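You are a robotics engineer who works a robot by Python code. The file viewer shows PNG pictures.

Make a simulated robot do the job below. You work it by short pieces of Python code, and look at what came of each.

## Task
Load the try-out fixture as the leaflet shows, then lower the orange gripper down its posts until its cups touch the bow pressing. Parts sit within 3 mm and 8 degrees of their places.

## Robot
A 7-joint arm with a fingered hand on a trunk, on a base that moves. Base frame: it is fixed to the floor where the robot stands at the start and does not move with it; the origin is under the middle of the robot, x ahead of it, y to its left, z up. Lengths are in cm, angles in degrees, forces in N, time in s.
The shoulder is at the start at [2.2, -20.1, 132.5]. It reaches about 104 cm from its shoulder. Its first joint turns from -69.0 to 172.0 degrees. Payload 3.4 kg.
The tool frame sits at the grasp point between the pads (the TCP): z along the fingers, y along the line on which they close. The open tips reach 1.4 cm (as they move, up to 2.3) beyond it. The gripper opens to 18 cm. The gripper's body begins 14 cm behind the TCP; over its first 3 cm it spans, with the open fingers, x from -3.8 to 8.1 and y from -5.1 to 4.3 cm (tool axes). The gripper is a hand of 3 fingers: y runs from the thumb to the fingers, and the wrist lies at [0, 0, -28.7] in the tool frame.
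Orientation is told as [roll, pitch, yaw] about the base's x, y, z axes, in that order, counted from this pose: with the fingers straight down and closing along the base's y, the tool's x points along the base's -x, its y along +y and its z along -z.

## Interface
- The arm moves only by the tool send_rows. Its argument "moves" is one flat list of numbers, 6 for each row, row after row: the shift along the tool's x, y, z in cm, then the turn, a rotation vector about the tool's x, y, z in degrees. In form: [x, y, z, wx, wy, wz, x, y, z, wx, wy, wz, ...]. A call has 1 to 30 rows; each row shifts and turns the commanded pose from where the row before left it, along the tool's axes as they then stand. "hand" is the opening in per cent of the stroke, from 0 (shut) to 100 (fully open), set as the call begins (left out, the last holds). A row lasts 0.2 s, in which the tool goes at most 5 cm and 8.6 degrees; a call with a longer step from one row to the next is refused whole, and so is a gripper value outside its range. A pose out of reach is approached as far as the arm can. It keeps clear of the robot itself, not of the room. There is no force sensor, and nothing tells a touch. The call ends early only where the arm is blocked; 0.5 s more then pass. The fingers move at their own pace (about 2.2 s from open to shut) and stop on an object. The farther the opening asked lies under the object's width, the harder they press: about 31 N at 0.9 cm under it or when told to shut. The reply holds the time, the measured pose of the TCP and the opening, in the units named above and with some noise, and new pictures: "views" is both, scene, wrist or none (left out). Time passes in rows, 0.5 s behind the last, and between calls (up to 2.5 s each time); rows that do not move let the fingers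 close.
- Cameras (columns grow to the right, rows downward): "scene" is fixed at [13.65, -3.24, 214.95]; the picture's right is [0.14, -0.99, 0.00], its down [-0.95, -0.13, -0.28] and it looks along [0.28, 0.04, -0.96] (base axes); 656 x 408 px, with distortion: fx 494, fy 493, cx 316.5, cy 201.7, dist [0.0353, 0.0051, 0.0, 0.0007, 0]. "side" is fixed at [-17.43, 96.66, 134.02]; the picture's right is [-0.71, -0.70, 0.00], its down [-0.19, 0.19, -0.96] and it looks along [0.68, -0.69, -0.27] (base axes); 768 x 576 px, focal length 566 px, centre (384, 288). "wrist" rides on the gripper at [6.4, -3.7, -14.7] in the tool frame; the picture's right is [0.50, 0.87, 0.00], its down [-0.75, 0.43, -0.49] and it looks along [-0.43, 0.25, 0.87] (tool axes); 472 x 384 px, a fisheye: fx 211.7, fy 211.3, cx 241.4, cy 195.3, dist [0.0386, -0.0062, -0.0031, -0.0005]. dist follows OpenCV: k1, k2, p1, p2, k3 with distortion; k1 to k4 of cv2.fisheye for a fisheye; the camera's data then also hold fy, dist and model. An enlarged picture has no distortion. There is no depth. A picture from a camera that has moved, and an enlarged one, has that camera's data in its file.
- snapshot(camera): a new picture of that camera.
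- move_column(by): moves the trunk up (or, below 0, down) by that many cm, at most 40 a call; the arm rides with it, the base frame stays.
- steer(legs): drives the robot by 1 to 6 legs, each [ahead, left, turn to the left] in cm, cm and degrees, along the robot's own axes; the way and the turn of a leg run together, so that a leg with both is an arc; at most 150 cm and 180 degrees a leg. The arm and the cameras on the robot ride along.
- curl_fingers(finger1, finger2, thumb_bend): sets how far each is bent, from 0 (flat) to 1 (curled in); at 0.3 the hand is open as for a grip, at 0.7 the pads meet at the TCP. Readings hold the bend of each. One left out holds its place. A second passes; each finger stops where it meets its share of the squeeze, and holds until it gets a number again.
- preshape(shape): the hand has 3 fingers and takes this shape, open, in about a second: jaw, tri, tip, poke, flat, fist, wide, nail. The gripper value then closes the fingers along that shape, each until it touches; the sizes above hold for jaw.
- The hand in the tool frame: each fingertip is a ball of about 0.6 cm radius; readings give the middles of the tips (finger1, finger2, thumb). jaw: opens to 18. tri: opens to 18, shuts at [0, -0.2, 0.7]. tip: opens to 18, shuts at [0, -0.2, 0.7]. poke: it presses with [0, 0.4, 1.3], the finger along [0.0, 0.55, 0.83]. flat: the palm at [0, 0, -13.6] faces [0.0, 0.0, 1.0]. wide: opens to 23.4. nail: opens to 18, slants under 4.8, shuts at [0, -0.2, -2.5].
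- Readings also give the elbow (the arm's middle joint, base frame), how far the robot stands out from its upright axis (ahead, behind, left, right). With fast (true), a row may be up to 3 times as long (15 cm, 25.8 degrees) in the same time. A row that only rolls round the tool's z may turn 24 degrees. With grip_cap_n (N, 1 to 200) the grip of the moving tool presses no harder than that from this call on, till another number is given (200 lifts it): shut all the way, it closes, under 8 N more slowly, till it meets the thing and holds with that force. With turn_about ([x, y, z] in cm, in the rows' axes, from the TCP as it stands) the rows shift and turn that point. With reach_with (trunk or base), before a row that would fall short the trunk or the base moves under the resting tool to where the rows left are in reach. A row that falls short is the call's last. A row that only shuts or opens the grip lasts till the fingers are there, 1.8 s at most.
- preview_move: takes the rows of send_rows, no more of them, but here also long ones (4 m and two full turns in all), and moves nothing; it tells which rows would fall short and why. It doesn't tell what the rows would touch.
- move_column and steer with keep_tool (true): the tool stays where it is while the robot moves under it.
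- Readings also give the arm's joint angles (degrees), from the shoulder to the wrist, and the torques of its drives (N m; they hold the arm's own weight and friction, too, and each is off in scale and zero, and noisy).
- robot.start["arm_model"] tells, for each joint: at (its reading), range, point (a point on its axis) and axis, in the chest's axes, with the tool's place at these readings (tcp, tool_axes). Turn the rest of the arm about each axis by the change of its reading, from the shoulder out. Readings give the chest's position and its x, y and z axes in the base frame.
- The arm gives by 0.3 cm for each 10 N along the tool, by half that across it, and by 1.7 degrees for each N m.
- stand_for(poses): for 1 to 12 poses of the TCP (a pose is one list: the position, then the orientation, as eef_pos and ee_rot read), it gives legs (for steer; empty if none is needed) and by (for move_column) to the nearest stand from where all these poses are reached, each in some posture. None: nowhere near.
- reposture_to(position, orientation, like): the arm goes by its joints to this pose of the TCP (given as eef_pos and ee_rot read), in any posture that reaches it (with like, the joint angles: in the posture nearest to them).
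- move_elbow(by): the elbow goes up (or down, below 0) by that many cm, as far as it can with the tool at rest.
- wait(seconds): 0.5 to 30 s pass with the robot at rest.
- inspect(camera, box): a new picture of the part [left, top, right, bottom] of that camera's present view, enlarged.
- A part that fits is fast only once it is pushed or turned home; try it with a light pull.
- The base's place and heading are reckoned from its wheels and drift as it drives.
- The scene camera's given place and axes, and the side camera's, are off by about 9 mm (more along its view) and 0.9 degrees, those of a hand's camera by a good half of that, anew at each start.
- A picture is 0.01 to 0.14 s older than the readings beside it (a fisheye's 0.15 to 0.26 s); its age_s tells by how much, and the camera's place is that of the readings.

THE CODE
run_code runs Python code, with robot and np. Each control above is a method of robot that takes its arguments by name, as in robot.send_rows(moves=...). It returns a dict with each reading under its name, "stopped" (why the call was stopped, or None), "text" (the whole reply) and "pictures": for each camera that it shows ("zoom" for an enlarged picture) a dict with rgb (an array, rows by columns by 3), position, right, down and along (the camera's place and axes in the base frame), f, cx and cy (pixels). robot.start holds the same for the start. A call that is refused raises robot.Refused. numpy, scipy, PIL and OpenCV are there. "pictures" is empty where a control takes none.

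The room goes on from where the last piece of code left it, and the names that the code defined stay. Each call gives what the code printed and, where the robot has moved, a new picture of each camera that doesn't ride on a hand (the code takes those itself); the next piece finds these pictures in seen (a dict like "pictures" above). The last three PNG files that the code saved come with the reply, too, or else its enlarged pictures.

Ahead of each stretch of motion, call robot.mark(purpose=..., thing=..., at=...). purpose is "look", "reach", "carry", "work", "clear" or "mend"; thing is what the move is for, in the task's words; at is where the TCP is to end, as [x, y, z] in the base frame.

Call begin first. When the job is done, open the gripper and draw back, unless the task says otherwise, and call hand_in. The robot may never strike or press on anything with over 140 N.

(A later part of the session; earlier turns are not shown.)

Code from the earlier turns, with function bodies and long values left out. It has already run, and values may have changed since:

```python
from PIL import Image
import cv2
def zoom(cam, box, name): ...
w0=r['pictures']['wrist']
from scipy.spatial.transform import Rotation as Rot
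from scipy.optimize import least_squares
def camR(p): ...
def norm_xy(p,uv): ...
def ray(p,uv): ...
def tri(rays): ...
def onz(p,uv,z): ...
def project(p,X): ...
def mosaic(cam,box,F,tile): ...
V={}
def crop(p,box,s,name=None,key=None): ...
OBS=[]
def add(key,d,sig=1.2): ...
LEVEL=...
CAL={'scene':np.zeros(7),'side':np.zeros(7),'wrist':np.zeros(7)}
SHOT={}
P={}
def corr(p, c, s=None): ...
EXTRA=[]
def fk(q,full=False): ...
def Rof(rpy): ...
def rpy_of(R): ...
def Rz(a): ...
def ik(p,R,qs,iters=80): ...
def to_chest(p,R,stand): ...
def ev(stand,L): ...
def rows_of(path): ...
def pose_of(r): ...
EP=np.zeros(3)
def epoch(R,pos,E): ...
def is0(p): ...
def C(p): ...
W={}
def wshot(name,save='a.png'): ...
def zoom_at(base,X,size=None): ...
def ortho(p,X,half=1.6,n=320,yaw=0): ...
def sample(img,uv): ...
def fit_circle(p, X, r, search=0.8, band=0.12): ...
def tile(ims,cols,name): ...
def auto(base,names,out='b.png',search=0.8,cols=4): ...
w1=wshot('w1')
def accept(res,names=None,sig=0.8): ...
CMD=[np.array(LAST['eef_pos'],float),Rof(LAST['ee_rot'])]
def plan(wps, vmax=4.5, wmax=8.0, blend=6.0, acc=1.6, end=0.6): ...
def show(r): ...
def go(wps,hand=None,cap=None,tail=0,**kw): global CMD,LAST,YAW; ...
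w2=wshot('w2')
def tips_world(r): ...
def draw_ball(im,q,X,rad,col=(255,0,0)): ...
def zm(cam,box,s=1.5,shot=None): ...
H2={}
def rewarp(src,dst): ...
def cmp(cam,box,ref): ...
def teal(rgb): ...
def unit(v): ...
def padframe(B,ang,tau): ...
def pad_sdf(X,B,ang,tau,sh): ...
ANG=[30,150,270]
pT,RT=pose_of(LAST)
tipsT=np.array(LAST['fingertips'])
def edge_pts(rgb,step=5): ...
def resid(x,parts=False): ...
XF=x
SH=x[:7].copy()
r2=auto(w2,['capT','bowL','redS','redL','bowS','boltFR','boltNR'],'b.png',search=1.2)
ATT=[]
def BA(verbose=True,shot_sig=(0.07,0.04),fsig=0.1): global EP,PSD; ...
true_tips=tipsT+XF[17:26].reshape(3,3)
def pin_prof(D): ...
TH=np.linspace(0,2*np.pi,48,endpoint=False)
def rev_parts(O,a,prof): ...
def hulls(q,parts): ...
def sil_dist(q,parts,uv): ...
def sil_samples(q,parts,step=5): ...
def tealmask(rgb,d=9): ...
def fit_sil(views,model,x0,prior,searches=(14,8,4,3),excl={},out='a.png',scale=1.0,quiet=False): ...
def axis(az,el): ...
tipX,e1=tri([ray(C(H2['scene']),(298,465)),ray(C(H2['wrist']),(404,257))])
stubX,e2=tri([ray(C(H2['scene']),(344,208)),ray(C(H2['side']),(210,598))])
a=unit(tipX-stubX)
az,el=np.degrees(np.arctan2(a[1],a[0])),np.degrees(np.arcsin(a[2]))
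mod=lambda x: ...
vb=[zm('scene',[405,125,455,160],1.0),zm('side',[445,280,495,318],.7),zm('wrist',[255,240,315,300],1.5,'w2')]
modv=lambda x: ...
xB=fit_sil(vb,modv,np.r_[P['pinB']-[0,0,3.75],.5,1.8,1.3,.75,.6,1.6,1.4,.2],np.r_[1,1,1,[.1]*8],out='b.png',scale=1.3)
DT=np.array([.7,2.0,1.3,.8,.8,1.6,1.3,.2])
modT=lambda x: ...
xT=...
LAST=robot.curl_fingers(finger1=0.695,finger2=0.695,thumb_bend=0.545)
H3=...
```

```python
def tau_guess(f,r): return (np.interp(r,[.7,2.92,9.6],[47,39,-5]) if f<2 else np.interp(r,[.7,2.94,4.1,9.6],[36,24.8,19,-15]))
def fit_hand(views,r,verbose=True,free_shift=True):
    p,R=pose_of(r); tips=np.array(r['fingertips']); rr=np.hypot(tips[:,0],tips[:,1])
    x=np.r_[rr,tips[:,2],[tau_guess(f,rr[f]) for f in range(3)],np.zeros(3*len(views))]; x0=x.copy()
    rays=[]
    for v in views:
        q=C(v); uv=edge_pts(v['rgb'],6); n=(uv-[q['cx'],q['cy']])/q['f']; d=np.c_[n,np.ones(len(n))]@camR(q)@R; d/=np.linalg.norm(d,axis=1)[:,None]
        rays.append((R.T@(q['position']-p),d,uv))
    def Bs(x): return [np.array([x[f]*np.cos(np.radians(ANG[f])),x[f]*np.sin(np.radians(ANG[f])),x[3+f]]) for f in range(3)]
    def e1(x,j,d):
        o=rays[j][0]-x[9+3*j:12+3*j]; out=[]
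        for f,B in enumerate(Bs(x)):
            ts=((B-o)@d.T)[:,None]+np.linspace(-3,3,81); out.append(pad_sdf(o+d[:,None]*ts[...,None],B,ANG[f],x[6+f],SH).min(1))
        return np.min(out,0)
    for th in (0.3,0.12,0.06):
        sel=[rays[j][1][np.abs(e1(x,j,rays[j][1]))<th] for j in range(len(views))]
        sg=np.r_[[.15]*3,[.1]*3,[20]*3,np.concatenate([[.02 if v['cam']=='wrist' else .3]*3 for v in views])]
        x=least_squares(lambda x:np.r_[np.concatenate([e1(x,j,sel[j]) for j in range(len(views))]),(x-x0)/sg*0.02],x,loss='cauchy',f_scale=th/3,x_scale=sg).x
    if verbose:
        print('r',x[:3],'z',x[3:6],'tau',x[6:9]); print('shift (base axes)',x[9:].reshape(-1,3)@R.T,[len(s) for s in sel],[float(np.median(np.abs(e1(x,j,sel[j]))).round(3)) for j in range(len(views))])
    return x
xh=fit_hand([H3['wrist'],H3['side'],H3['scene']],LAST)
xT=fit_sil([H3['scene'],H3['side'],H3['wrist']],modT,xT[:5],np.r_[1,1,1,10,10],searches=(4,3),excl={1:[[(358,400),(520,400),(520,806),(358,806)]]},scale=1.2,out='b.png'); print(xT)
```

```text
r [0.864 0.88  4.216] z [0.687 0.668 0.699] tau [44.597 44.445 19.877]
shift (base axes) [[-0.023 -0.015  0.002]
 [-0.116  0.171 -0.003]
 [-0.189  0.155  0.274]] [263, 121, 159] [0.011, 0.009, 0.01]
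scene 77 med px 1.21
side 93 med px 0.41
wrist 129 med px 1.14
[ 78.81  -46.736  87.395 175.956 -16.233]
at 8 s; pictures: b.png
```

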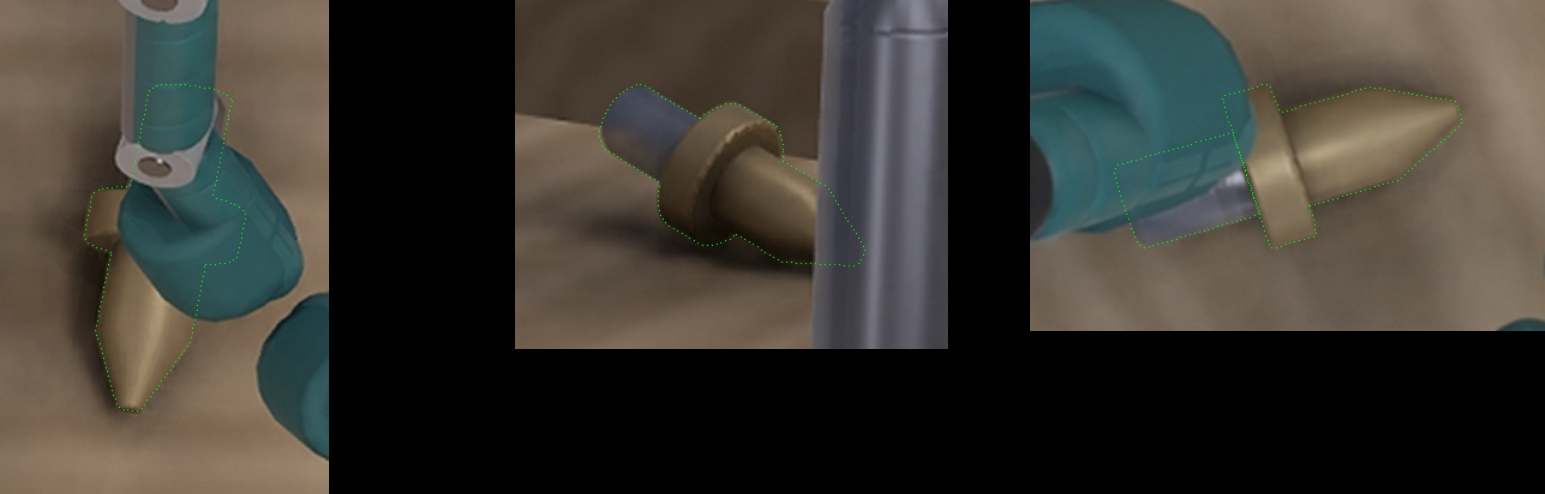

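```python
from scipy.optimize import minimize
ZT=85.98
def tau_of(f,r): return (np.interp(r,[.6,.87,2.92,9.6],[45.2,44.5,39,10]) if f<2 else np.interp(r,[.6,2.94,4.2,9.6],[33,24.8,19.9,-3]))
def ballpos(f,r): return np.array([r*np.cos(np.radians(ANG[f])),r*np.sin(np.radians(ANG[f])),0.7])
def pin_surf(D):
    rs,Ls,Rc,Tc,rn,Ln,Lk,rt=D
    pr=np.array([(-Ls,0),(-Ls,rs),(0,rs),(0,Rc),(Tc,Rc),(Tc,rn),(Tc+Ln,rn),(Tc+Ln+Lk,rt),(Tc+Ln+Lk,0)]); out=[]
    for a,b in zip(pr[:-1],pr[1:]):
        n=int(np.linalg.norm(b-a)/0.05)+1; out+=[a+(b-a)*t for t in np.arange(n)/n]
    out=np.array(out); th=np.linspace(0,2*np.pi,120,endpoint=False)
    return np.stack([np.repeat(out[:,0],120),np.outer(out[:,1],np.cos(th)).ravel(),np.outer(out[:,1],np.sin(th)).ravel()],1)
def pad_cloud(f,r):
    B=ballpos(f,r); u,n,t=padframe(B,ANG[f],tau_of(f,r)); o,Rp,e,Lp,rr,rb,r2=SH
    pr=[(e-rr+rr*np.sin(a),Rp-rr+rr*np.cos(a)) for a in np.linspace(0,np.pi/2,10)]+[(e-Lp+r2-r2*np.sin(a),Rp-r2+r2*np.cos(a)) for a in np.linspace(0,np.pi/2,5)]
    X=[B+o*n+s*u+q*(np.cos(TH)[:,None]*n+np.sin(TH)[:,None]*t) for s,q in pr]
    g=np.random.default_rng(0).normal(size=(300,3)); g/=np.linalg.norm(g,axis=1)[:,None]
    return np.vstack(X+[B+rb*g])
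def pinframe(x):
    a=axis(x[3],x[4]); y=unit(np.cross([0,0,1.],a)); return x[:3],np.c_[a,y,np.cross(a,y)]
PS=pin_surf(DT)
def contact(Xt,f,r,ballonly=False):
    B=ballpos(f,r); fn=(lambda X:np.linalg.norm(X-B,axis=-1)-SH[5]) if ballonly else (lambda X:pad_sdf(X,B,ANG[f],tau_of(f,r),SH))
    k=np.linalg.norm(Xt-B,axis=1)<3.2; Y=Xt[k]
    if not len(Y): return 3,B,np.array([0,0,1.])
    d=fn(Y); i=d.argmin(); g=np.array([fn(Y[i]+0.01*e)-fn(Y[i]-0.01*e) for e in np.eye(3)]); return d[i],Y[i],unit(g)
def mu_needed(cs):
    c=np.array([k[0] for k in cs]); n=np.array([k[1] for k in cs])
    def f(v):
        a,b=np.exp(v[:2]); cc=np.exp(v[2])*np.sign(1) if False else v[2]
        F=np.array([a*unit(c[2]-c[0])+cc*unit(c[1]-c[0]),b*unit(c[2]-c[1])+cc*unit(c[0]-c[1]),a*unit(c[0]-c[2])+b*unit(c[1]-c[2])])
        return np.degrees(np.arccos(np.clip(np.sum(F*n,1)/np.linalg.norm(F,axis=1),-1,1)))
    s=minimize(lambda v:(f(v)**6).sum()**(1/6)+20*(v[0]+v[1])**2+3*(v[0]-v[1])**2,[0,0,-.3],method='Nelder-Mead'); return f(s.x)
def handR(theta,roll,psi,az):
    # tool x toward the nose, leaning by theta toward the nose side
    R=Rof([0,0,az-180])@Rot.from_euler('y',-theta,degrees=True).as_matrix()
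    return R@Rot.from_euler('x',roll,degrees=True).as_matrix()@Rot.from_euler('z',psi,degrees=True).as_matrix()
print(handR(30,0,0,176))
RF=0.87
def solve_grasp(xp,theta,roll,s0,clear=0.1,ballonly=False):
    O,Rp_=pinframe(xp); Xw=O+PS@Rp_.T
    def pose(v):
        R=handR(theta,roll,v[0],xp[3]); p=O+Rp_[:,0]*s0+Rp_[:,1]*v[1]-R[:,2]*0.7
        low=min((p+pad_cloud(f,r)@R.T)[:,2].min() for f,r in ((0,RF),(1,RF),(2,2.9),(2,4.2)))
        up=Rp_[:,2]; return p+up*(ZT+clear-low)/up[2],R
    def res(v):
        p,R=pose(v); Xt=(Xw-p)@R; return [contact(Xt,f,RF,ballonly)[0] for f in (0,1)]
    v=least_squares(res,[10,-1.5],diff_step=0.02,x_scale=[10,1]).x
    p,R=pose(v); Xt=(Xw-p)@R
    for rt in np.arange(4.2,1,-0.04):
        if contact(Xt,2,rt,ballonly)[0]<0: break
    cs=[contact(Xt,f,r,ballonly)[1:] for f,r in ((0,RF),(1,RF),(2,rt))]
    loc=np.array([(p+R@c[0]-O)@Rp_ for c in cs]); alpha=np.degrees(np.arccos(-R[:,2]@Rp_[:,0]))
    return dict(p=p,R=R,v=v,rt=rt,loc=loc,ang=mu_needed(cs),alpha=alpha,res=np.array(res(v)))
for theta in (16,24,32):
    for roll in (-10,0,10):
        for s0 in (1.2,1.5):
            g=solve_grasp(xT,theta,roll,s0)
            print(theta,roll,s0,'psi,lat',g['v'].round(2),'rt %.2f'%g['rt'],'s',g['loc'][:,0].round(2),'h',g['loc'][:,2].round(2),'ang',g['ang'].round(0),'alpha %.0f'%g['alpha'],g['res'].round(2))
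```

```text
[[-0.864  0.07   0.499]
 [ 0.06   0.998 -0.035]
 [-0.5    0.    -0.866]]
16 -10 1.2 psi,lat [-11.48  -1.32] rt 3.32 s [ 2.4  -0.    0.56] h [ 0.29  0.4  -0.  ] ang [11.  9. 11.] alpha 90 [-0. -0.]
16 -10 1.5 psi,lat [-14.57  -1.22] rt 3.28 s [2.58 0.33 0.66] h [0.33 0.47 0.07] ang [15. 12. 18.] alpha 90 [-0.  0.]
16 0 1.2 psi,lat [-11.91  -1.33] rt 3.16 s [2.4  0.   0.56] h [0.29 0.34 0.47] ang [24. 21. 19.] alpha 90 [-0. -0.]
16 0 1.5 psi,lat [-15.34  -1.22] rt 3.08 s [2.58 0.33 0.71] h [0.33 0.4  0.53] ang [28. 23. 22.] alpha 90 [-0. -0.]
16 10 1.2 psi,lat [-12.75  -1.35] rt 2.88 s [2.4  0.   0.56] h [0.29 0.34 0.87] ang [36. 28. 27.] alpha 90 [0. 0.]
16 10 1.5 psi,lat [-16.62  -1.25] rt 2.80 s [2.62 0.33 0.71] h [0.32 0.34 0.87] ang [40. 31. 33.] alpha 90 [-0. -0.]
24 -10 1.2 psi,lat [-8.17 -1.25] rt 3.20 s [2.4  0.   0.66] h [0.29 0.59 0.2 ] ang [14. 19. 16.] alpha 82 [ 0. -0.]
24 -10 1.5 psi,lat [-10.66  -1.14] rt 3.08 s [2.53 0.28 0.8 ] h [0.3  0.65 0.27] ang [20. 22. 26.] alpha 82 [0. 0.]
24 0 1.2 psi,lat [-8.52 -1.26] rt 2.96 s [2.4  0.   0.75] h [0.29 0.59 0.65] ang [25. 28. 23.] alpha 82 [-0. -0.]
24 0 1.5 psi,lat [-11.43  -1.15] rt 2.76 s [2.58 0.24 0.8 ] h [0.33 0.59 0.71] ang [30. 34. 36.] alpha 82 [ 0. -0.]
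24 10 1.2 psi,lat [-9.24 -1.28] rt 2.56 s [ 2.4 -0.   0.8] h [0.29 0.53 1.01] ang [38. 40. 33.] alpha 82 [0. 0.]
24 10 1.5 psi,lat [-12.72  -1.18] rt 2.36 s [2.58 0.24 0.8 ] h [0.33 0.59 1.05] ang [42. 40. 46.] alpha 82 [ 0. -0.]
32 -10 1.2 psi,lat [-3.47 -1.16] rt 3.04 s [2.4 0.  0.8] h [0.25 0.76 0.34] ang [19. 29. 21.] alpha 74 [0. 0.]
32 -10 1.5 psi,lat [-5.09 -1.05] rt 2.80 s [2.49 0.24 0.8 ] h [0.31 0.82 0.47] ang [21. 33. 39.] alpha 74 [ 0. -0.]
32 0 1.2 psi,lat [-3.47 -1.16] rt 2.68 s [2.4 0.  0.8] h [0.25 0.76 0.76] ang [28. 38. 35.] alpha 74 [-0. -0.]
32 0 1.5 psi,lat [-5.41 -1.06] rt 2.24 s [2.44 0.19 0.8 ] h [0.32 0.82 0.82] ang [30. 40. 42.] alpha 74 [0. 0.]
32 10 1.2 psi,lat [-3.5  -1.18] rt 2.12 s [2.4 0.  0.8] h [0.25 0.76 1.13] ang [39. 49. 48.] alpha 74 [0. 0.]
32 10 1.5 psi,lat [-6.09 -1.09] rt 1.72 s [2.44 0.09 0.8 ] h [0.32 0.76 1.09] ang [40. 51. 50.] alpha 74 [0. 0.]
at 8 s; pictures: none, as the robot has not moved
```

```python
FX=np.degrees(np.arctan2(*(P['postL']-P['postR'])[[1,0]]))-90; print('fixture yaw',FX)
def insert_pose(Oin,ain,phi,Otarget):
    # Oin, ain: pin origin and axis in the tool frame; hand comes from azimuth phi
    h=unit(-np.array([0,0,1.])+ain*ain[2]); A=np.c_[ain,h,np.cross(ain,h)]
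    hw=axis(phi,0); Bm=np.c_[[0,0,1.],hw,np.cross([0,0,1.],hw)]
    R=Bm@A.T; return np.array(Otarget)-R@Oin,R
def depth_ok(g,xp,phi):
    O,Rp_=pinframe(xp); Oin=g['R'].T@(O-g['p']); ain=g['R'].T@Rp_[:,0]
    p,R=insert_pose(Oin,ain,phi,[0,0,0]); out=[]
    for f,r in ((1,RF),(2,g['rt']),(2,4.2)):
        X=(p+pad_cloud(f,r)@R.T)@Rz(FX); k=(np.abs(X[:,0])<1.55)&(np.abs(X[:,1])<2.05)
        out.append(X[k,2].min() if k.any() else 9)
    return np.round(out,2)
for theta in (20,25):
    for roll in (-12,-18):
        for s0 in (1.0,1.25,1.8,2.1):
            g=solve_grasp(xT,theta,roll,s0,0.08); gb=solve_grasp(xT,theta,roll,s0,0.08,True)
            print(theta,roll,s0,g['v'].round(2),'rt %.2f'%g['rt'],'s',g['loc'][:,0].round(2),'h',g['loc'][:,2].round(2),'ang',g['ang'].round(0),'al %.0f'%g['alpha'],'low',depth_ok(g,xT,-40),depth_ok(g,xT,-55),'| balls',gb['v'].round(2),gb['loc'][:,0].round(2),gb['ang'].round(0))
```

```text
fixture yaw 8.50189125598969
20 -12 1.0 [-8.74 -1.32] rt 3.32 s [2.4  0.   0.47] h [ 0.21  0.47 -0.07] ang [12. 15. 11.] al 86 low [-1.21 -0.81 -0.53] [-1.09 -0.7   9.  ] | balls [-18.24  -1.1 ] [1.87 0.42 0.  ] [21. 26. 18.]
20 -12 1.25 [-10.28  -1.28] rt 3.32 s [2.4  0.05 0.61] h [ 0.29  0.53 -0.  ] ang [ 9. 10. 14.] al 86 low [-0.94 -0.65 -0.27] [-0.79 -0.54  9.  ] | balls [-18.34  -1.06] [2.11 0.66 0.24] [23. 27. 21.]
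20 -12 1.8 [-15.97  -1.06] rt 3.12 s [2.89 0.66 0.8 ] h [0.29 0.65 0.2 ] ang [22. 19. 27.] al 86 low [-0.22 -0.42  0.  ] [-0.04 -0.39  0.31] | balls [-14.84  -0.85] [2.4 0.8 0.8] [28. 30. 44.]
20 -12 2.1 [-19.09  -0.9 ] rt 2.88 s [3.21 0.8  0.8 ] h [0.27 0.71 0.34] ang [30. 23. 48.] al 86 low [ 0.14 -0.22  0.37] [ 0.28 -0.25  9.  ] | balls [-5.65 -0.4 ] [2.62 0.8  1.92] [42. 31. 44.]
20 -18 1.0 [-7.74 -1.03] rt 3.12 s [2.4  0.   0.52] h [0.47 0.82 0.14] ang [23. 25. 17.] al 86 low [-1.18 -0.71 -0.08] [-0.99 -0.69  9.  ] | balls [-17.91  -1.05] [1.87 0.42 0.  ] [18. 23. 19.]
20 -18 1.25 [-9.77 -1.02] rt 3.12 s [2.4  0.   0.66] h [0.47 0.76 0.14] ang [25. 25. 19.] al 86 low [-0.84 -0.58 -0.01] [-0.67 -0.6   9.  ] | balls [-17.96  -1.  ] [2.11 0.66 0.19] [20. 24. 26.]
20 -18 1.8 [-15.72  -0.92] rt 3.04 s [2.89 0.66 0.8 ] h [0.36 0.76 0.14] ang [26. 24. 29.] al 86 low [-0.21 -0.4   0.15] [-0.04 -0.41  9.  ] | balls [-14.94  -0.63] [2.4 0.8 0.8] [36. 35. 50.]
20 -18 2.1 [-18.6   -0.84] rt 2.92 s [3.21 0.8  0.8 ] h [0.29 0.76 0.14] ang [27. 23. 49.] al 86 low [ 0.12 -0.24  0.17] [ 0.28 -0.26  9.  ] | balls [-13.99   0.48] [2.67 1.48 1.82] [63. 60. 58.]
25 -12 1.0 [-6.65 -1.28] rt 3.28 s [2.4  0.   0.52] h [0.21 0.59 0.07] ang [14. 19. 11.] al 81 low [-1.24 -0.71 -0.18] [-1.07 -0.6   9.  ] | balls [-15.81  -1.04] [1.82 0.42 0.09] [23. 29. 23.]
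25 -12 1.25 [-7.94 -1.24] rt 3.24 s [2.4  0.   0.71] h [0.29 0.59 0.14] ang [12. 21. 14.] al 81 low [-0.9  -0.52 -0.09] [-0.71 -0.48  9.  ] | balls [-15.7   -0.99] [2.11 0.66 0.33] [25. 31. 25.]
25 -12 1.8 [-12.89  -1.  ] rt 2.92 s [2.85 0.61 0.8 ] h [0.3  0.76 0.34] ang [23. 24. 41.] al 81 low [-0.18 -0.2   0.54] [-0.08 -0.24  9.  ] | balls [-11.72  -0.78] [2.4 0.8 0.8] [34. 36. 58.]
25 -12 2.1 [-15.79  -0.84] rt 2.56 s [3.21 0.8  0.8 ] h [0.27 0.82 0.47] ang [30. 30. 40.] al 81 low [0.16 0.   9.  ] [ 0.3  -0.01  9.  ] | balls [-2.2  -0.35] [2.62 0.8  2.01] [44. 33. 43.]
25 -18 1.0 [-4.27 -0.99] rt 3.04 s [2.4  0.   0.61] h [0.44 0.87 0.14] ang [24. 29. 25.] al 82 low [-1.16 -0.54  0.15] [-1.02 -0.57  9.  ] | balls [-15.33  -1.04] [1.82 0.42 0.  ] [18. 22. 24.]
25 -18 1.25 [-6.28 -1.  ] rt 3.04 s [2.4 0.  0.8] h [0.44 0.87 0.2 ] ang [23. 26. 17.] al 82 low [-0.87 -0.43  0.23] [-0.71 -0.44  9.  ] | balls [-15.14  -1.  ] [2.11 0.66 0.28] [22. 27. 23.]
25 -18 1.8 [-12.2   -0.92] rt 2.96 s [2.85 0.61 0.8 ] h [0.35 0.82 0.2 ] ang [22. 26. 36.] al 82 low [-0.18 -0.22  0.37] [-0.08 -0.25  9.  ] | balls [-10.91  -0.61] [2.4 0.8 0.8] [34. 37. 62.]
25 -18 2.1 [-15.1   -0.83] rt 2.72 s [3.16 0.8  0.8 ] h [0.28 0.82 0.27] ang [25. 28. 34.] al 82 low [ 0.15 -0.06  0.59] [ 0.3  -0.07  9.  ] | balls [-12.76   0.89] [2.67 1.48 1.82] [68. 69. 63.]
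at 8 s; pictures: none, as the robot has not moved
```

```python
def interp(a,b,t): return (a[0]+(b[0]-a[0])*t, a[1]@Rot.from_rotvec(Rot.from_matrix(a[1].T@b[1]).as_rotvec()*t).as_matrix())
def pdist(a,b,k): return max(np.linalg.norm(a[0]-b[0]),k*np.degrees(Rot.from_matrix(a[1].T@b[1]).magnitude()))
def plan6(wps,start=None,vmax=4.2,wmax=7.5,blend=6.0,acc=1.4,end=0.5):
    k=vmax/wmax; pts=[tuple(start or CMD)]+[(np.array(w[0],float),w[1]) for w in wps]; dense=[pts[0]]
    for i in range(1,len(pts)-1):
        a,b,c=pts[i-1:i+2]; la,lc=pdist(a,b,k),pdist(b,c,k); bl=wps[i-1][2] if len(wps[i-1])>2 else blend
        A=interp(b,a,min(bl/la,.5)); Cc=interp(b,c,min(bl/lc,.5))
        for t in np.linspace(0,1,15): dense.append(interp(interp(A,b,t),interp(b,Cc,t),t))
    dense.append(pts[-1]); s=np.r_[0,np.cumsum([pdist(a,b,k)+1e-9 for a,b in zip(dense[:-1],dense[1:])])]
    for n in range(1,200):
        i=np.arange(n); st=np.minimum(vmax,np.minimum(acc*(i+0.6),end+acc*0.7*(n-1-i)))
        if st.sum()>=s[-1]: break
    out=[pts[0]]
    for z in np.cumsum(st)/st.sum()*s[-1]:
        j=min(np.searchsorted(s,z,'right')-1,len(dense)-2); out.append(interp(dense[j],dense[j+1],min(1,(z-s[j])/(s[j+1]-s[j]))))
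    return out
def go6(wps,hand=None,cap=None,tail=0,**kw):
    global CMD,LAST
    path=plan6(wps,**kw) if wps else [tuple(CMD)]
    path+=[path[-1]]*tail; rows=rows_of(path); i=0
    while i<len(rows):
        a=dict(moves=rows[i:i+180])
        if hand is not None and i==0: a['hand']=hand
        if cap is not None and i==0: a['grip_cap_n']=cap
        r=robot.send_rows(**a); LAST=r; i+=180
        if r['stopped']: print('STOPPED',r['text']); break
    CMD=list(path[-1]); p,R=pose_of(r)
    print('rows',len(rows)//6,'cmd',CMD[0],'err',p-CMD[0],'rot err',np.degrees(Rot.from_matrix(R@CMD[1].T).as_rotvec())); show(r); return r
def chest(r=None):
    r=r or LAST; return np.array(r['chest position']),np.array(r['chest axes']).T
def sim(path,q=None,every=3):
    c,A=chest(); q=np.array(LAST['joint angles']) if q is None else q
    for i,(p,R) in enumerate(path):
        q,e=ik(A.T@(p-c),A.T@R,q,25); pts,axs=fk(q,True)[2:]
        if i%every==0 or i==len(path)-1: print(i,'e%.1f'%e,np.round(q),'tcp',p.round(0),'wr',(p-28.7*R[:,2]).round(0),'el',(c+A@pts[3]).round(0),'ax6',(A@axs[5]).round(1))
    return q
G=solve_grasp(xT,22,-11,1.25,0.08); print(G['p'],rpy_of(G['R']),G['v'],G['rt'],G['loc'],G['ang'],G['alpha'])
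O,Rp_=pinframe(xT); Oin=G['R'].T@(O-G['p']); ain=G['R'].T@Rp_[:,0]; print('in hand',Oin,ain)
for phi in (-40,):
    pI,RI=insert_pose(Oin,ain,phi,P['holeL']+[0,0,4.0]); print(pI,RI,'turn',np.degrees(Rot.from_matrix(G['R'].T@RI).magnitude()))
    up=(G['p']+[0,0,10],G['R'])
    pm,Rm=insert_pose(Oin,ain,phi-75,[0,0,0])
    wps=[(G['p'],G['R']),up,(np.array([58,5,122.]),interp(up,(pI,RI),.55)[1]),(pI+[4,-3,12],RI),(pI,RI)]
    path=plan6(wps); sim(path)
    print(robot.preview_move(moves=rows_of([tuple(CMD)]+[w[:2] for w in wps]))['text'])
```

```text
[ 77.237 -45.489  88.367] [  7.077 -23.489   6.08 ] [-9.453 -1.266] 3.2799999999999994 [[ 2.4   -0.747  0.287]
 [-0.    -1.188  0.529]
 [ 0.659  1.293  0.136]] [12.347 17.644 11.773] 84.33904541198554
in hand [-0.926 -1.576  1.278] [ 0.978  0.182 -0.099]
[42.568 32.691 99.631] [[-0.192  0.618 -0.762]
 [-0.078  0.765  0.64 ]
 [ 0.978  0.182 -0.099]] turn 108.24182761201334
0 e0.0 [ 64. 108. -97.  55. -64.  69.  32.] tcp [ 74. -47.  96.] wr [ 74. -47. 124.] el [ 40. -42. 136.] ax6 [0.2 1.  0. ]
3 e0.0 [  60.  109. -102.   57.  -50.   59.   35.] tcp [ 75. -46.  94.] wr [ 72. -48. 122.] el [ 40. -42. 136.] ax6 [0.3 0.9 0.1]
6 e0.0 [  63.  111. -116.   64.  -29.   40.   39.] tcp [ 76. -46.  90.] wr [ 68. -50. 117.] el [ 38. -43. 136.] ax6 [0.5 0.8 0.3]
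9 e0.0 [  50.  119. -102.   74.  -27.   38.   49.] tcp [ 77. -44.  98.] wr [ 66. -49. 124.] el [ 35. -44. 142.] ax6 [0.5 0.8 0.3]
12 e0.0 [ 33. 124. -83.  85. -31.  47.  69.] tcp [ 73. -34. 104.] wr [ 68. -40. 131.] el [ 36. -41. 148.] ax6 [0.3 0.9 0.3]
15 e0.0 [ 26. 127. -67.  91. -34.  59.  86.] tcp [ 69. -23. 109.] wr [ 69. -31. 136.] el [ 37. -38. 151.] ax6 [0.1 1.  0.3]
18 e0.0 [ 20. 125. -51.  94. -32.  71. 103.] tcp [ 65. -13. 114.] wr [ 70. -22. 140.] el [ 40. -37. 152.] ax6 [-0.1  0.9  0.4]
21 e0.0 [  9. 124. -34.  96. -24.  77. 117.] tcp [ 61.  -2. 119.] wr [ 71. -14. 143.] el [ 43. -34. 152.] ax6 [-0.2  0.8  0.5]
24 e0.0 [ -9. 123. -18.  98.  -9.  76. 125.] tcp [ 56.   9. 120.] wr [ 72.  -5. 140.] el [ 47. -29. 151.] ax6 [-0.2  0.7  0.7]
27 e0.0 [-37. 123.  -1. 101.  11.  70. 121.] tcp [ 51.  19. 116.] wr [ 72.   3. 128.] el [ 53. -22. 147.] ax6 [0.2 0.7 0.7]
30 e0.0 [-64. 134.  11. 101.  36.  71. 107.] tcp [ 46.  29. 110.] wr [ 68.  11. 114.] el [ 57. -11. 141.] ax6 [0.5 0.7 0.5]
33 e9.8 [-66. 147.   7.  99.  51.  75.  92.] tcp [ 43.  32. 101.] wr [ 65.  14. 104.] el [ 57.  -3. 142.] ax6 [0.6 0.7 0.4]
35 e12.5 [-66. 147.   8.  98.  52.  74.  90.] tcp [ 43.  33. 100.] wr [ 64.  14. 102.] el [ 57.  -3. 142.] ax6 [0.6 0.7 0.4]
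every row is in reach
fingertips at the last pose, as now bent (base frame): [[42.1, 33.7, 100.4], [42.4, 33.8, 99.1], [39.4, 30.2, 98.9]]
at 8 s; pictures: scene, side
```

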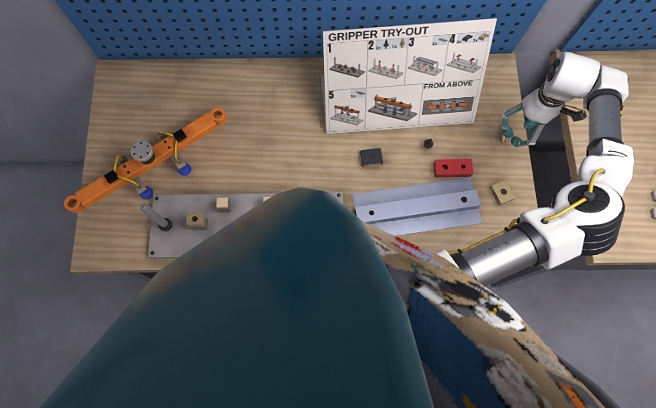

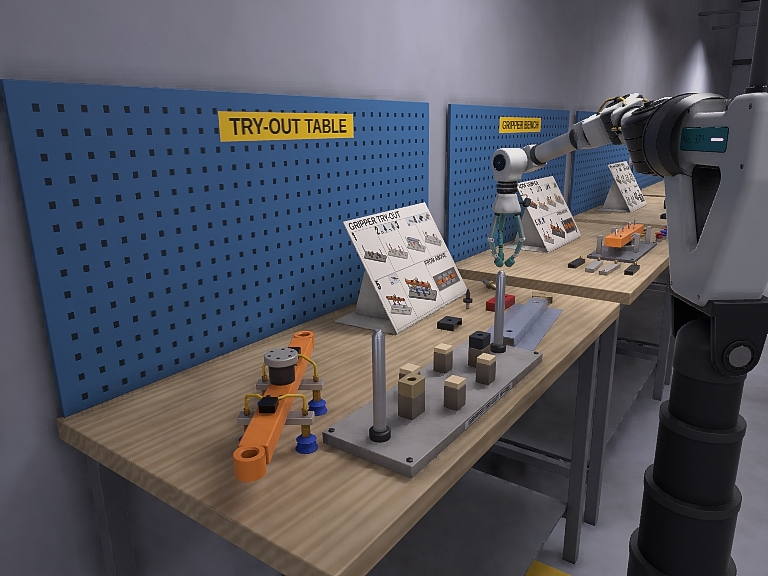

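```python
BIAS=np.array([-0.03,0.19,-0.07])
robot.mark(purpose='mend',thing='tan locating pin, which has tipped over',at=[float(v) for v in G['p']])
r=go6([(G['p']+[0,0.25,3.5]-BIAS,G['R'])],cap=15,vmax=3.5,wmax=7)
w4=wshot('w4',None)
def views_at(X,base,sw=(130,130),ss=1.4):
    out=[]
    for b,size,s in ((base,sw,2),(SCN,(66,44),1.3),(SID,(72,54),1.2)):
        p=zoom_at(b,X,size); h,w=p['rgb'].shape[:2]; out.append(crop(p,[0,0,w,h],s))
    return out
SCN=dict(robot.start['pictures']['scene'],cam='scene'); SID=dict(robot.start['pictures']['side'],cam='side')
H4=views_at(xT[:3]+[-1,0,1.5],w4)
xh=fit_hand(H4,LAST)
xT=fit_sil(H4,modT,xT[:5],np.r_[1,1,1,10,10],searches=(8,4,3),excl={2:[]},scale=1.0,out='b.png'); print(xT)
Image.fromarray(H4[0]['rgb']).save('a.png'); Image.fromarray(H4[2]['rgb']).save('c.png')
```

```text
rows 10 cmd [ 77.267 -45.429  91.937] err [-0.177  0.119 -0.027] rot err [-0.069 -0.018 -0.011]
{'stopped': None, 'time': 10.4, 'eef_pos': [77.09, -45.31, 91.91], 'ee_rot': [7.0, -23.5, 6.1], 'width': 3.24, 'bend': [0.69, 0.69, 0.54], 'fingertips': [[0.71, 0.43, 0.76], [-0.67, 0.39, 0.69], [-0.09, -4.14, 0.7]], 'joint angles': [83.8, 118.1, -117.8, 67.4, -51.8, 41.9, 57.2], 'joint torques': [-4.58, 3.32, 8.64, -1.38, 1.06, -0.46, 0.13], 'elbow': [33.19, -45.5, 133.32], 'robot x, y, heading': [4.43, 3.59, 44.2], 'trunk travel left (down, up)': [-43.1, 11.1]}
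r [0.833 0.839 4.222] z [0.603 0.598 0.632] tau [44.704 44.982 19.985]
shift (base axes) [[ 0.058  0.24   0.074]
 [-0.003  0.281  0.101]
 [-0.031  0.342 -0.034]] [283, 120, 98] [0.005, 0.005, 0.004]
wrist 192 med px 0.52
scene 58 med px 0.78
side 106 med px 0.76
[ 78.799 -46.647  87.449 176.912 -16.176]
at 10 s; pictures: scene, side, b.png, a.png, c.png
```

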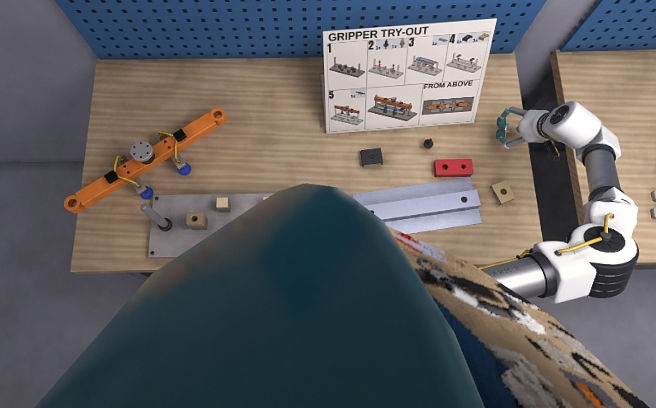

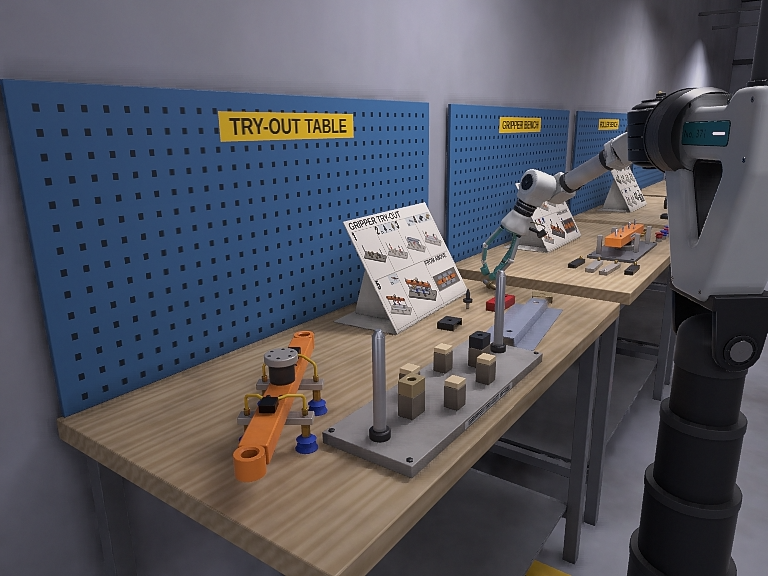

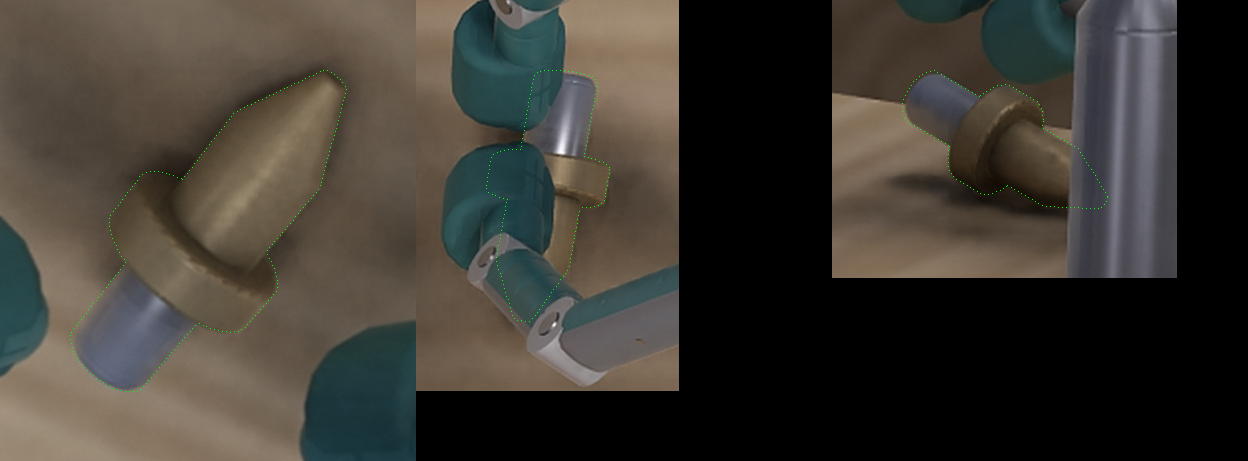

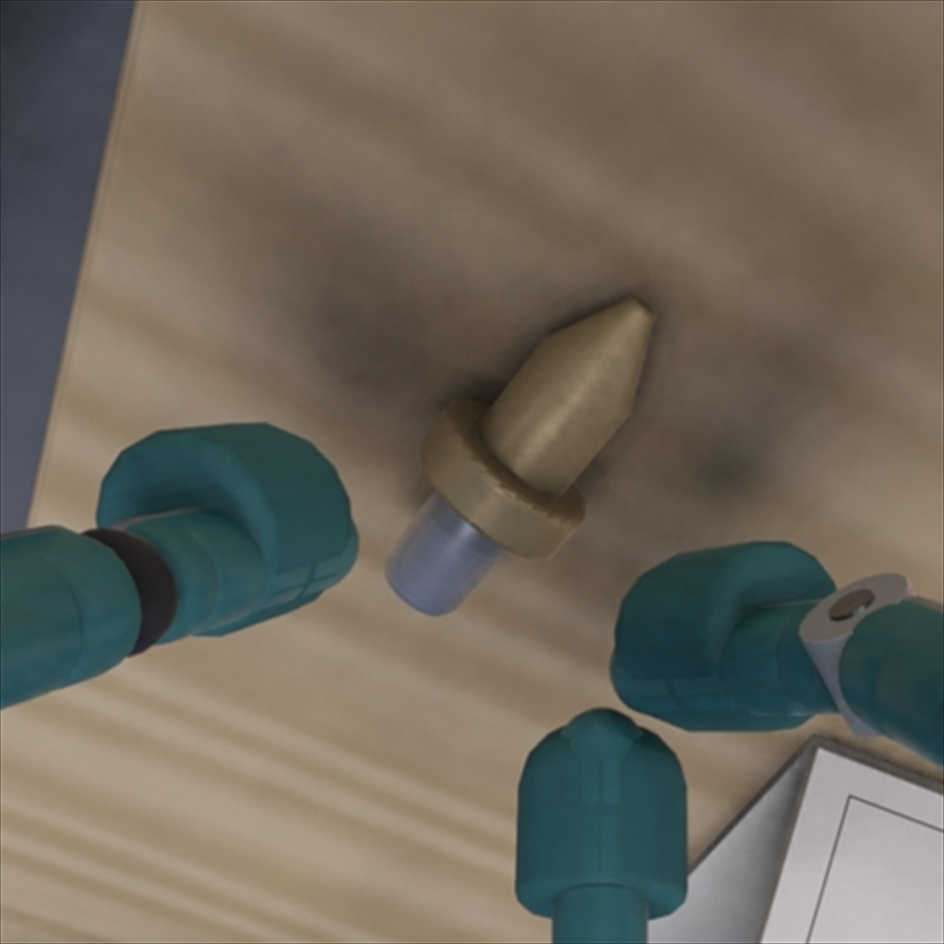

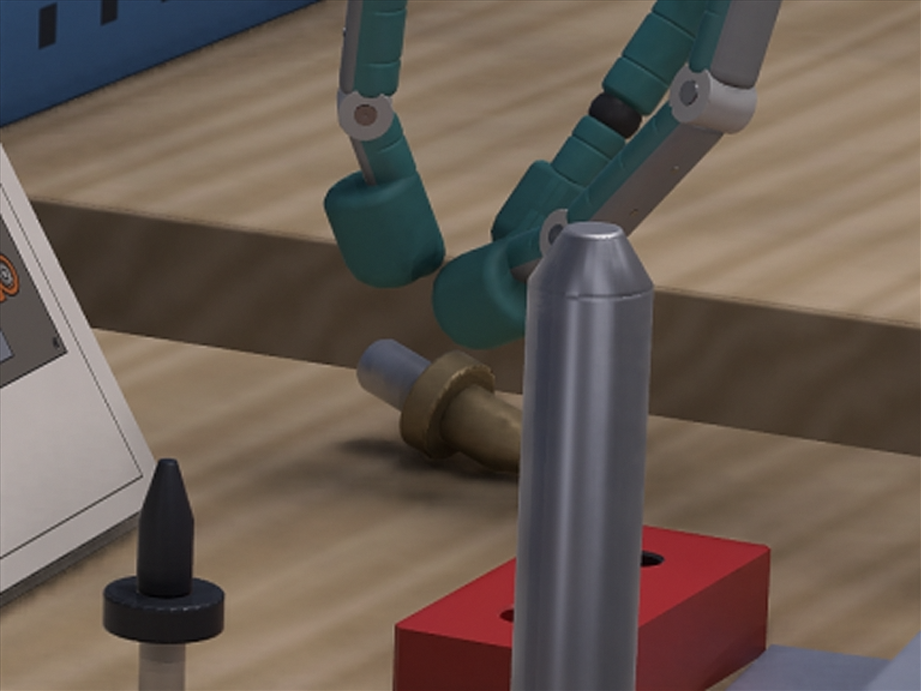

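```python
w0['read']=robot.start
for n,w in [('w0',w0)]+list(W.items()):
    p,R=pose_of(w['read']); print(n,R.T@(np.array(w['position'])-p),(camR(w)@R).round(4).ravel(),w['age_s'])
rr=robot.snapshot(camera='wrist'); print(rr.keys(), rr['pictures']['wrist']['position'], W['w4']['position'])
print(LAST['text'])
```

```text
w0 [  6.233  -3.735 -14.807] [ 0.502  0.865 -0.001 -0.754  0.437 -0.491 -0.424  0.247  0.871] 0.222
w1 [  6.211  -3.661 -14.559] [ 0.498  0.867 -0.001 -0.754  0.433 -0.494 -0.428  0.247  0.87 ] 0.219
w2 [  6.367  -3.805 -14.71 ] [ 0.497  0.868 -0.002 -0.756  0.432 -0.491 -0.426  0.245  0.871] 0.203
w3 [  6.36   -3.812 -14.71 ] [ 0.497  0.868 -0.002 -0.756  0.432 -0.491 -0.425  0.246  0.871] 0.204
w4 [  6.255  -3.626 -14.831] [ 0.5    0.866 -0.003 -0.755  0.434 -0.493 -0.425  0.248  0.87 ] 0.194
dict_keys(['stopped', 'text', 'taken', 'pictures']) [ 66.3  -51.9  102.51] [ 66.3  -51.9  102.51]
time: 10.4
eef_pos: [77.09, -45.31, 91.91]
ee_rot: [7.0, -23.5, 6.1]
width: 3.24
shape: fingers
bend: [0.69, 0.69, 0.54]
fingertips: [[0.71, 0.43, 0.76], [-0.67, 0.39, 0.69], [-0.09, -4.14, 0.7]]
joint angles: [83.8, 118.1, -117.8, 67.4, -51.8, 41.9, 57.2]
joint torques: [-4.58, 3.32, 8.64, -1.38, 1.06, -0.46, 0.13]
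elbow: [33.19, -45.5, 133.32]
joints allow a turn about the tool's z of: [180.0, -230.0]
trunk travel left (down, up): [-43.1, 11.1]
robot x, y, heading: [4.43, 3.59, 44.2]
stands out: [28.8, 27.9, 26.8, 91.9]
chest position: [5.07, 2.84, 132.96]
chest axes: [[0.7173, 0.6967, -0.0064], [-0.6967, 0.7174, 0.0074], [0.0098, -0.0009, 1.0]]
at 10 s; pictures: none, as the robot has not moved
```

```python
be=np.radians(29.47); MR=np.array([[.5,np.sqrt(.75),0],[0,0,0],[-np.sin(be)*np.sqrt(.75),np.sin(be)*.5,np.cos(be)]]); MR[1]=np.cross(MR[2],MR[0]); MP=np.array([6.37,-3.68,-14.70])
def cam_pose(w):
    R=camR(w).T@MR; return np.array(w['position'])-R@MP,R
def fake(w):
    p,R=cam_pose(w); r=dict(w['read']); r['eef_pos']=p; r['ee_rot']=rpy_of(R); return r
for n,w in W.items(): print(n,cam_pose(w)[0],rpy_of(cam_pose(w)[1]),np.array(w['read']['eef_pos'])-cam_pose(w)[0])
p2,R2=cam_pose(w2)
ATT[:]=[('tip%d_w2'%f,'w2',p2+R2@true_tips[f],0.02) for f in range(3)]
def add_tips(views,w,x,pose,tool):
    p,R=pose; pc,Rc=cam_pose(w); sh=w['shot']
    for j,v in enumerate(views):
        key='h_%s_%s'%(sh,v['cam']); V[key]=v
        for f in range(3):
            B=np.array([x[f]*np.cos(np.radians(ANG[f])),x[f]*np.sin(np.radians(ANG[f])),x[3+f]])
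            OBS.append((key,'tip%d_%s'%(f,sh),project(C(v),p+R@(B+x[9+3*j:12+3*j]))[0],1.2))
    for f in range(3):
        n='tip%d_%s'%(f,sh); P[n]=pc+Rc@tool[f]; ATT.append((n,sh,P[n].copy(),0.03))
add_tips(H4,w4,xh,pose_of(LAST),[np.array([xh[f]*np.cos(np.radians(ANG[f])),xh[f]*np.sin(np.radians(ANG[f])),0.7+xh[3+f]-xh[3:6].mean()]) for f in range(3)])
r4=auto(w4,['capT'],'b.png',search=0.4)
BA(['pinB','holeL','holeR','postL','postR','bowS','bowL','flNL','capT','capB'],shot_sig=(0.04,0.03))
xh=fit_hand(H4,fake(w4))
xT=fit_sil(H4,modT,xT[:5],np.r_[1,1,1,10,10],searches=(5,3),scale=1.0,out='a.png'); print(xT)
print('cmd err',cam_pose(w4)[0]-CMD[0],cam_pose(w2)[0]-[73.85,-46.75,95.8],cam_pose(w1)[0]-w1['read']['eef_pos'])
```

```text
w1 [ 55.182 -13.004 123.125] [ 0.102  0.01  44.194] [-0.112 -0.156  0.125]
w2 [ 73.919 -46.658  95.725] [ 0.064  0.081 44.082] [-0.089  0.098 -0.005]
w3 [ 73.903 -46.656  95.735] [ 0.08   0.092 44.094] [-0.093  0.096 -0.005]
w4 [ 77.119 -45.23   92.086] [  7.173 -23.448   6.08 ] [-0.029 -0.08  -0.176]
capT d [-0.011  0.016] r 0.899 e 0.008
chi2 66.0 dof 212 EP [ 0.058 -0.071 -0.253]
scene [-0.127  0.104 -0.016 -0.53  -0.065  0.106  0.004] +- [0.098 0.093 0.092 0.222 0.209 0.216]
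side [ 0.26  -0.058 -0.842 -0.466 -0.224  0.73   0.016] +- [0.056 0.092 0.08  0.259 0.135 0.29 ]
wrist [-0.043 -0.068  0.223  0.449  0.347 -0.877 -0.016] +- [0.066 0.1   0.068 0.033 0.024 0.051]
w0 [ 0.018 -0.006 -0.008 -0.002 -0.003 -0.007]
w1 [ 0.007  0.     0.013  0.001 -0.011  0.003]
w2 [-0.024 -0.017 -0.013 -0.028 -0.     0.048]
w4 [ 0.005 -0.005  0.001  0.027  0.012 -0.044]
pinB [ 71.639 -25.834  91.76 ] [0.07  0.063 0.076]
holeL [40.941 32.236 94.364] [0.121 0.116 0.064]
holeR [44.596  7.519 94.365] [0.086 0.078 0.063]
postL [ 39.613  41.115 105.559] [0.131 0.128 0.061]
postR [ 45.929  -1.386 105.564] [0.066 0.063 0.059]
bowS [ 49.916 -12.297  88.463] [0.063 0.057 0.051]
bowL [ 56.792 -36.294  88.455] [0.041 0.043 0.05 ]
flNL [ 42.473 -10.325  86.284] [0.073 0.073 0.063]
capT [ 60.596 -46.811  87.845] [0.037 0.039 0.045]
capB [ 66.207 -10.84   87.831] [0.068 0.049 0.047]
r [0.834 0.837 4.222] z [0.757 0.748 0.775] tau [44.756 45.093 19.892]
shift (base axes) [[ 0.     0.007 -0.003]
 [-0.04   0.051  0.111]
 [-0.063  0.111 -0.   ]] [283, 121, 98] [0.005, 0.005, 0.004]
wrist 139 med px 1.27
scene 60 med px 2.3
side 105 med px 0.73
[ 78.737 -46.704  87.523 176.895 -16.541]
cmd err [-0.148  0.199  0.149] [ 0.069  0.092 -0.075] [ 0.112  0.156 -0.125]
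at 10 s; pictures: b.png, a.png
```

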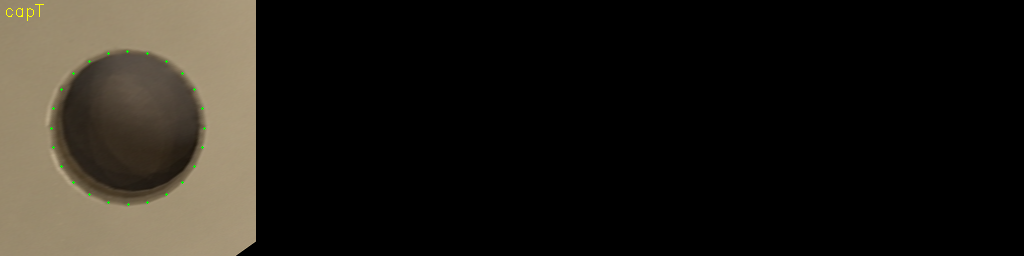

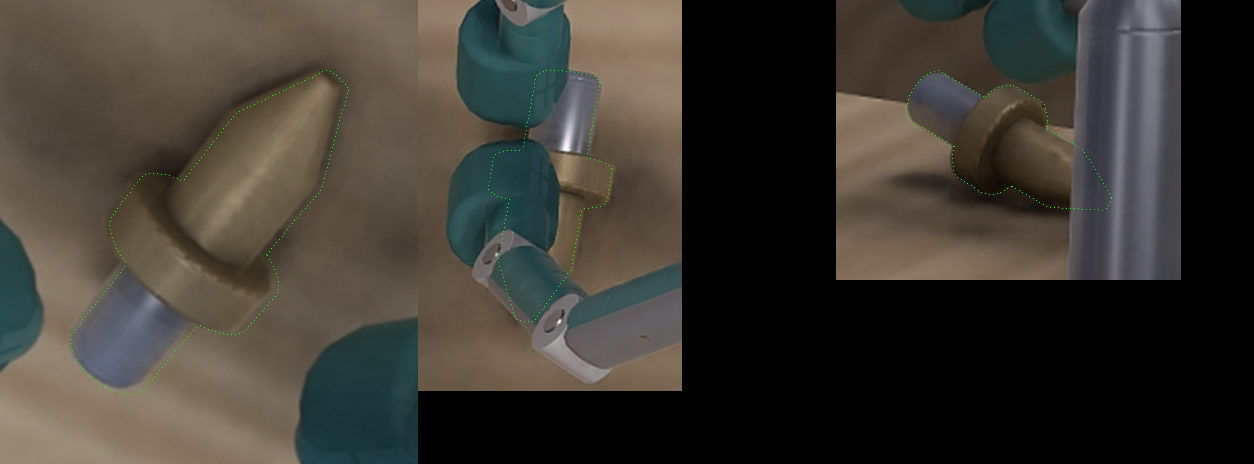

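```python
def hand_pose(w):
    p,R=cam_pose(w); s=SHOT.get(w['shot'],np.zeros(6)); c0=np.array(w['position']); Q=Rot.from_rotvec(np.radians(s[:3])).as_matrix().T
    return c0+s[3:]+Q@(p-c0),Q@R
def fake(w):
    p,R=hand_pose(w); r=dict(w['read']); r['eef_pos']=p; r['ee_rot']=rpy_of(R); return r
SS=(0.08,0.09)
BA(['pinB','holeL','holeR','flNL','capT','capB'],shot_sig=SS)
for n in ('w1','w2','w4'): print(n,hand_pose(W[n])[0],'read-true',np.array(W[n]['read']['eef_pos'])-hand_pose(W[n])[0])
xh=fit_hand(H4,fake(w4))
xT=fit_sil(H4,modT,xT[:5],np.r_[1,1,1,10,10],searches=(5,3),scale=1.0,out='a.png'); print(xT)
xT2=fit_sil(H4[1:],modT,xT[:5],np.r_[1,1,1,10,10],searches=(5,3),scale=1.0,out='b.png'); print(xT2)
print('cmd err',hand_pose(w4)[0]-CMD[0],hand_pose(w2)[0]-[73.85,-46.75,95.8])
```

```text
chi2 55.1 dof 212 EP [ 0.083 -0.046 -0.278]
scene [-0.133  0.14   0.017 -0.415 -0.025  0.14   0.002] +- [0.104 0.103 0.122 0.249 0.236 0.27 ]
side [ 0.279 -0.019 -0.822 -0.338 -0.272  0.748  0.016] +- [0.059 0.122 0.085 0.319 0.15  0.382]
wrist [-0.001 -0.073  0.242  0.445  0.332 -0.856 -0.011] +- [0.085 0.118 0.101 0.039 0.03  0.058]
w0 [ 0.037 -0.005 -0.023 -0.01  -0.017 -0.023]
w1 [ 0.01  -0.008  0.026 -0.008 -0.043  0.016]
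w2 [-0.029 -0.012 -0.025 -0.042  0.021  0.071]
w4 [ 0.006 -0.     0.002  0.045  0.025 -0.069]
pinB [ 71.636 -25.829  91.768] [0.088 0.083 0.093]
holeL [40.938 32.208 94.383] [0.171 0.164 0.081]
holeR [44.596  7.5   94.384] [0.125 0.115 0.08 ]
flNL [ 42.477 -10.337  86.301] [0.104 0.102 0.084]
capT [ 60.6   -46.789  87.86 ] [0.067 0.067 0.072]
capB [ 66.203 -10.842  87.846] [0.093 0.079 0.073]
w1 [ 55.175 -13.051 123.14 ] read-true [-0.105 -0.109  0.11 ]
w2 [ 73.872 -46.629  95.799] read-true [-0.042  0.069 -0.079]
w4 [ 77.164 -45.206  92.016] read-true [-0.074 -0.104 -0.106]
r [0.833 0.838 4.222] z [0.726 0.718 0.743] tau [44.784 45.075 19.897]
shift (base axes) [[ 0.001  0.008 -0.   ]
 [-0.038  0.024  0.083]
 [-0.061  0.055  0.03 ]] [283, 121, 98] [0.005, 0.006, 0.004]
wrist 195 med px 0.52
scene 59 med px 0.71
side 105 med px 0.71
[ 78.806 -46.779  87.483 176.934 -16.588]
scene 59 med px 0.5
side 105 med px 0.62
[ 78.787 -46.754  87.504 176.992 -16.71 ]
cmd err [-0.103  0.223  0.079] [ 0.022  0.121 -0.001]
at 10 s; pictures: a.png, b.png
```

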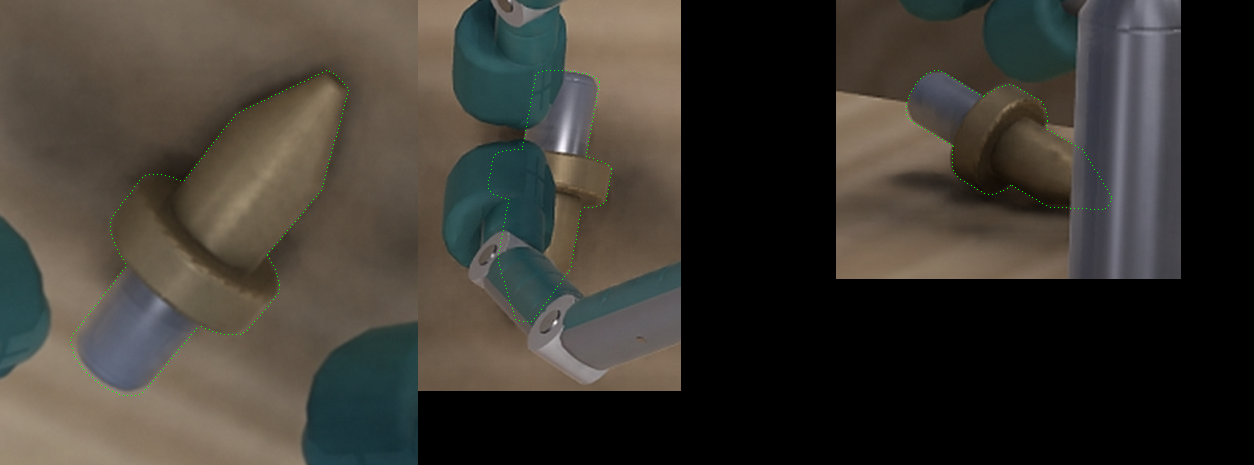

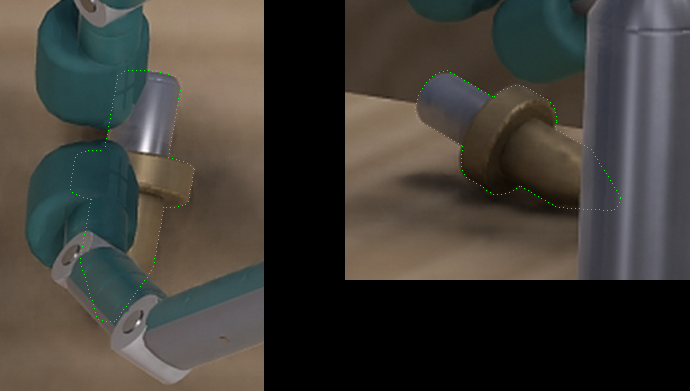

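```python
ZT=86.05; RF=0.835
G=solve_grasp(xT,22,-11,1.25,0.08); print(G['p'],rpy_of(G['R']),G['v'],G['rt'],G['loc'],G['ang'])
BIAS=hand_pose(w4)[0]-CMD[0]
r=go6([(G['p']+[0,0.3,1.0]-BIAS,G['R'],0.8),(G['p']+[0,0.08,0]-BIAS,G['R'])],vmax=1.2,wmax=3,acc=0.8,end=0.25)
w5=wshot('w5',None); H5=views_at(xT[:3]+[-1,0,0.5],w5)
xh=fit_hand(H5,fake(w5))
x5=fit_sil(H5,modT,xT[:5],np.r_[1,1,1,10,10],searches=(8,4,3),scale=1.0,out='b.png'); print(x5)
print('hand',hand_pose(w5)[0],'want',G['p'])
Image.fromarray(H5[0]['rgb']).save('a.png'); Image.fromarray(H5[2]['rgb']).save('c.png')
```

```text
[ 77.217 -45.528  88.43 ] [  6.971 -23.519   7.323] [-9.698 -1.298] 3.2799999999999994 [[ 2.4   -0.761  0.247]
 [ 0.047 -1.188  0.529]
 [ 0.659  1.298  0.068]] [12.351 14.447 15.882]
rows 5 cmd [ 77.319 -45.671  88.35 ] err [-0.229  0.261 -0.03 ] rot err [ 0.206  0.046 -0.032]
{'stopped': None, 'time': 11.8, 'eef_pos': [77.09, -45.41, 88.32], 'ee_rot': [7.2, -23.5, 7.2], 'width': 3.24, 'bend': [0.69, 0.69, 0.54], 'fingertips': [[0.71, 0.43, 0.76], [-0.67, 0.39, 0.69], [-0.09, -4.14, 0.7]], 'joint angles': [89.6, 116.2, -126.4, 64.2, -47.9, 39.7, 51.8], 'joint torques': [-4.44, 0.53, 8.2, -1.46, 1.0, -0.44, 0.16], 'elbow': [34.18, -45.05, 131.14], 'robot x, y, heading': [4.43, 3.59, 44.2], 'trunk travel left (down, up)': [-43.6, 10.7]}
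r [0.826 0.833 4.218] z [0.709 0.702 0.73 ] tau [44.603 44.436 19.703]
shift (base axes) [[-0.009  0.006 -0.003]
 [ 0.123  0.166  0.118]
 [-0.253  0.784  0.263]] [290, 115, 89] [0.005, 0.007, 0.007]
wrist 138 med px 1.48
scene 106 med px 0.58
side 35 med px 1.99
[ 78.837 -46.781  87.467 177.605 -18.718]
hand [ 77.056 -45.494  88.375] want [ 77.217 -45.528  88.43 ]
at 12 s; pictures: scene, side, b.png, a.png, c.png
```

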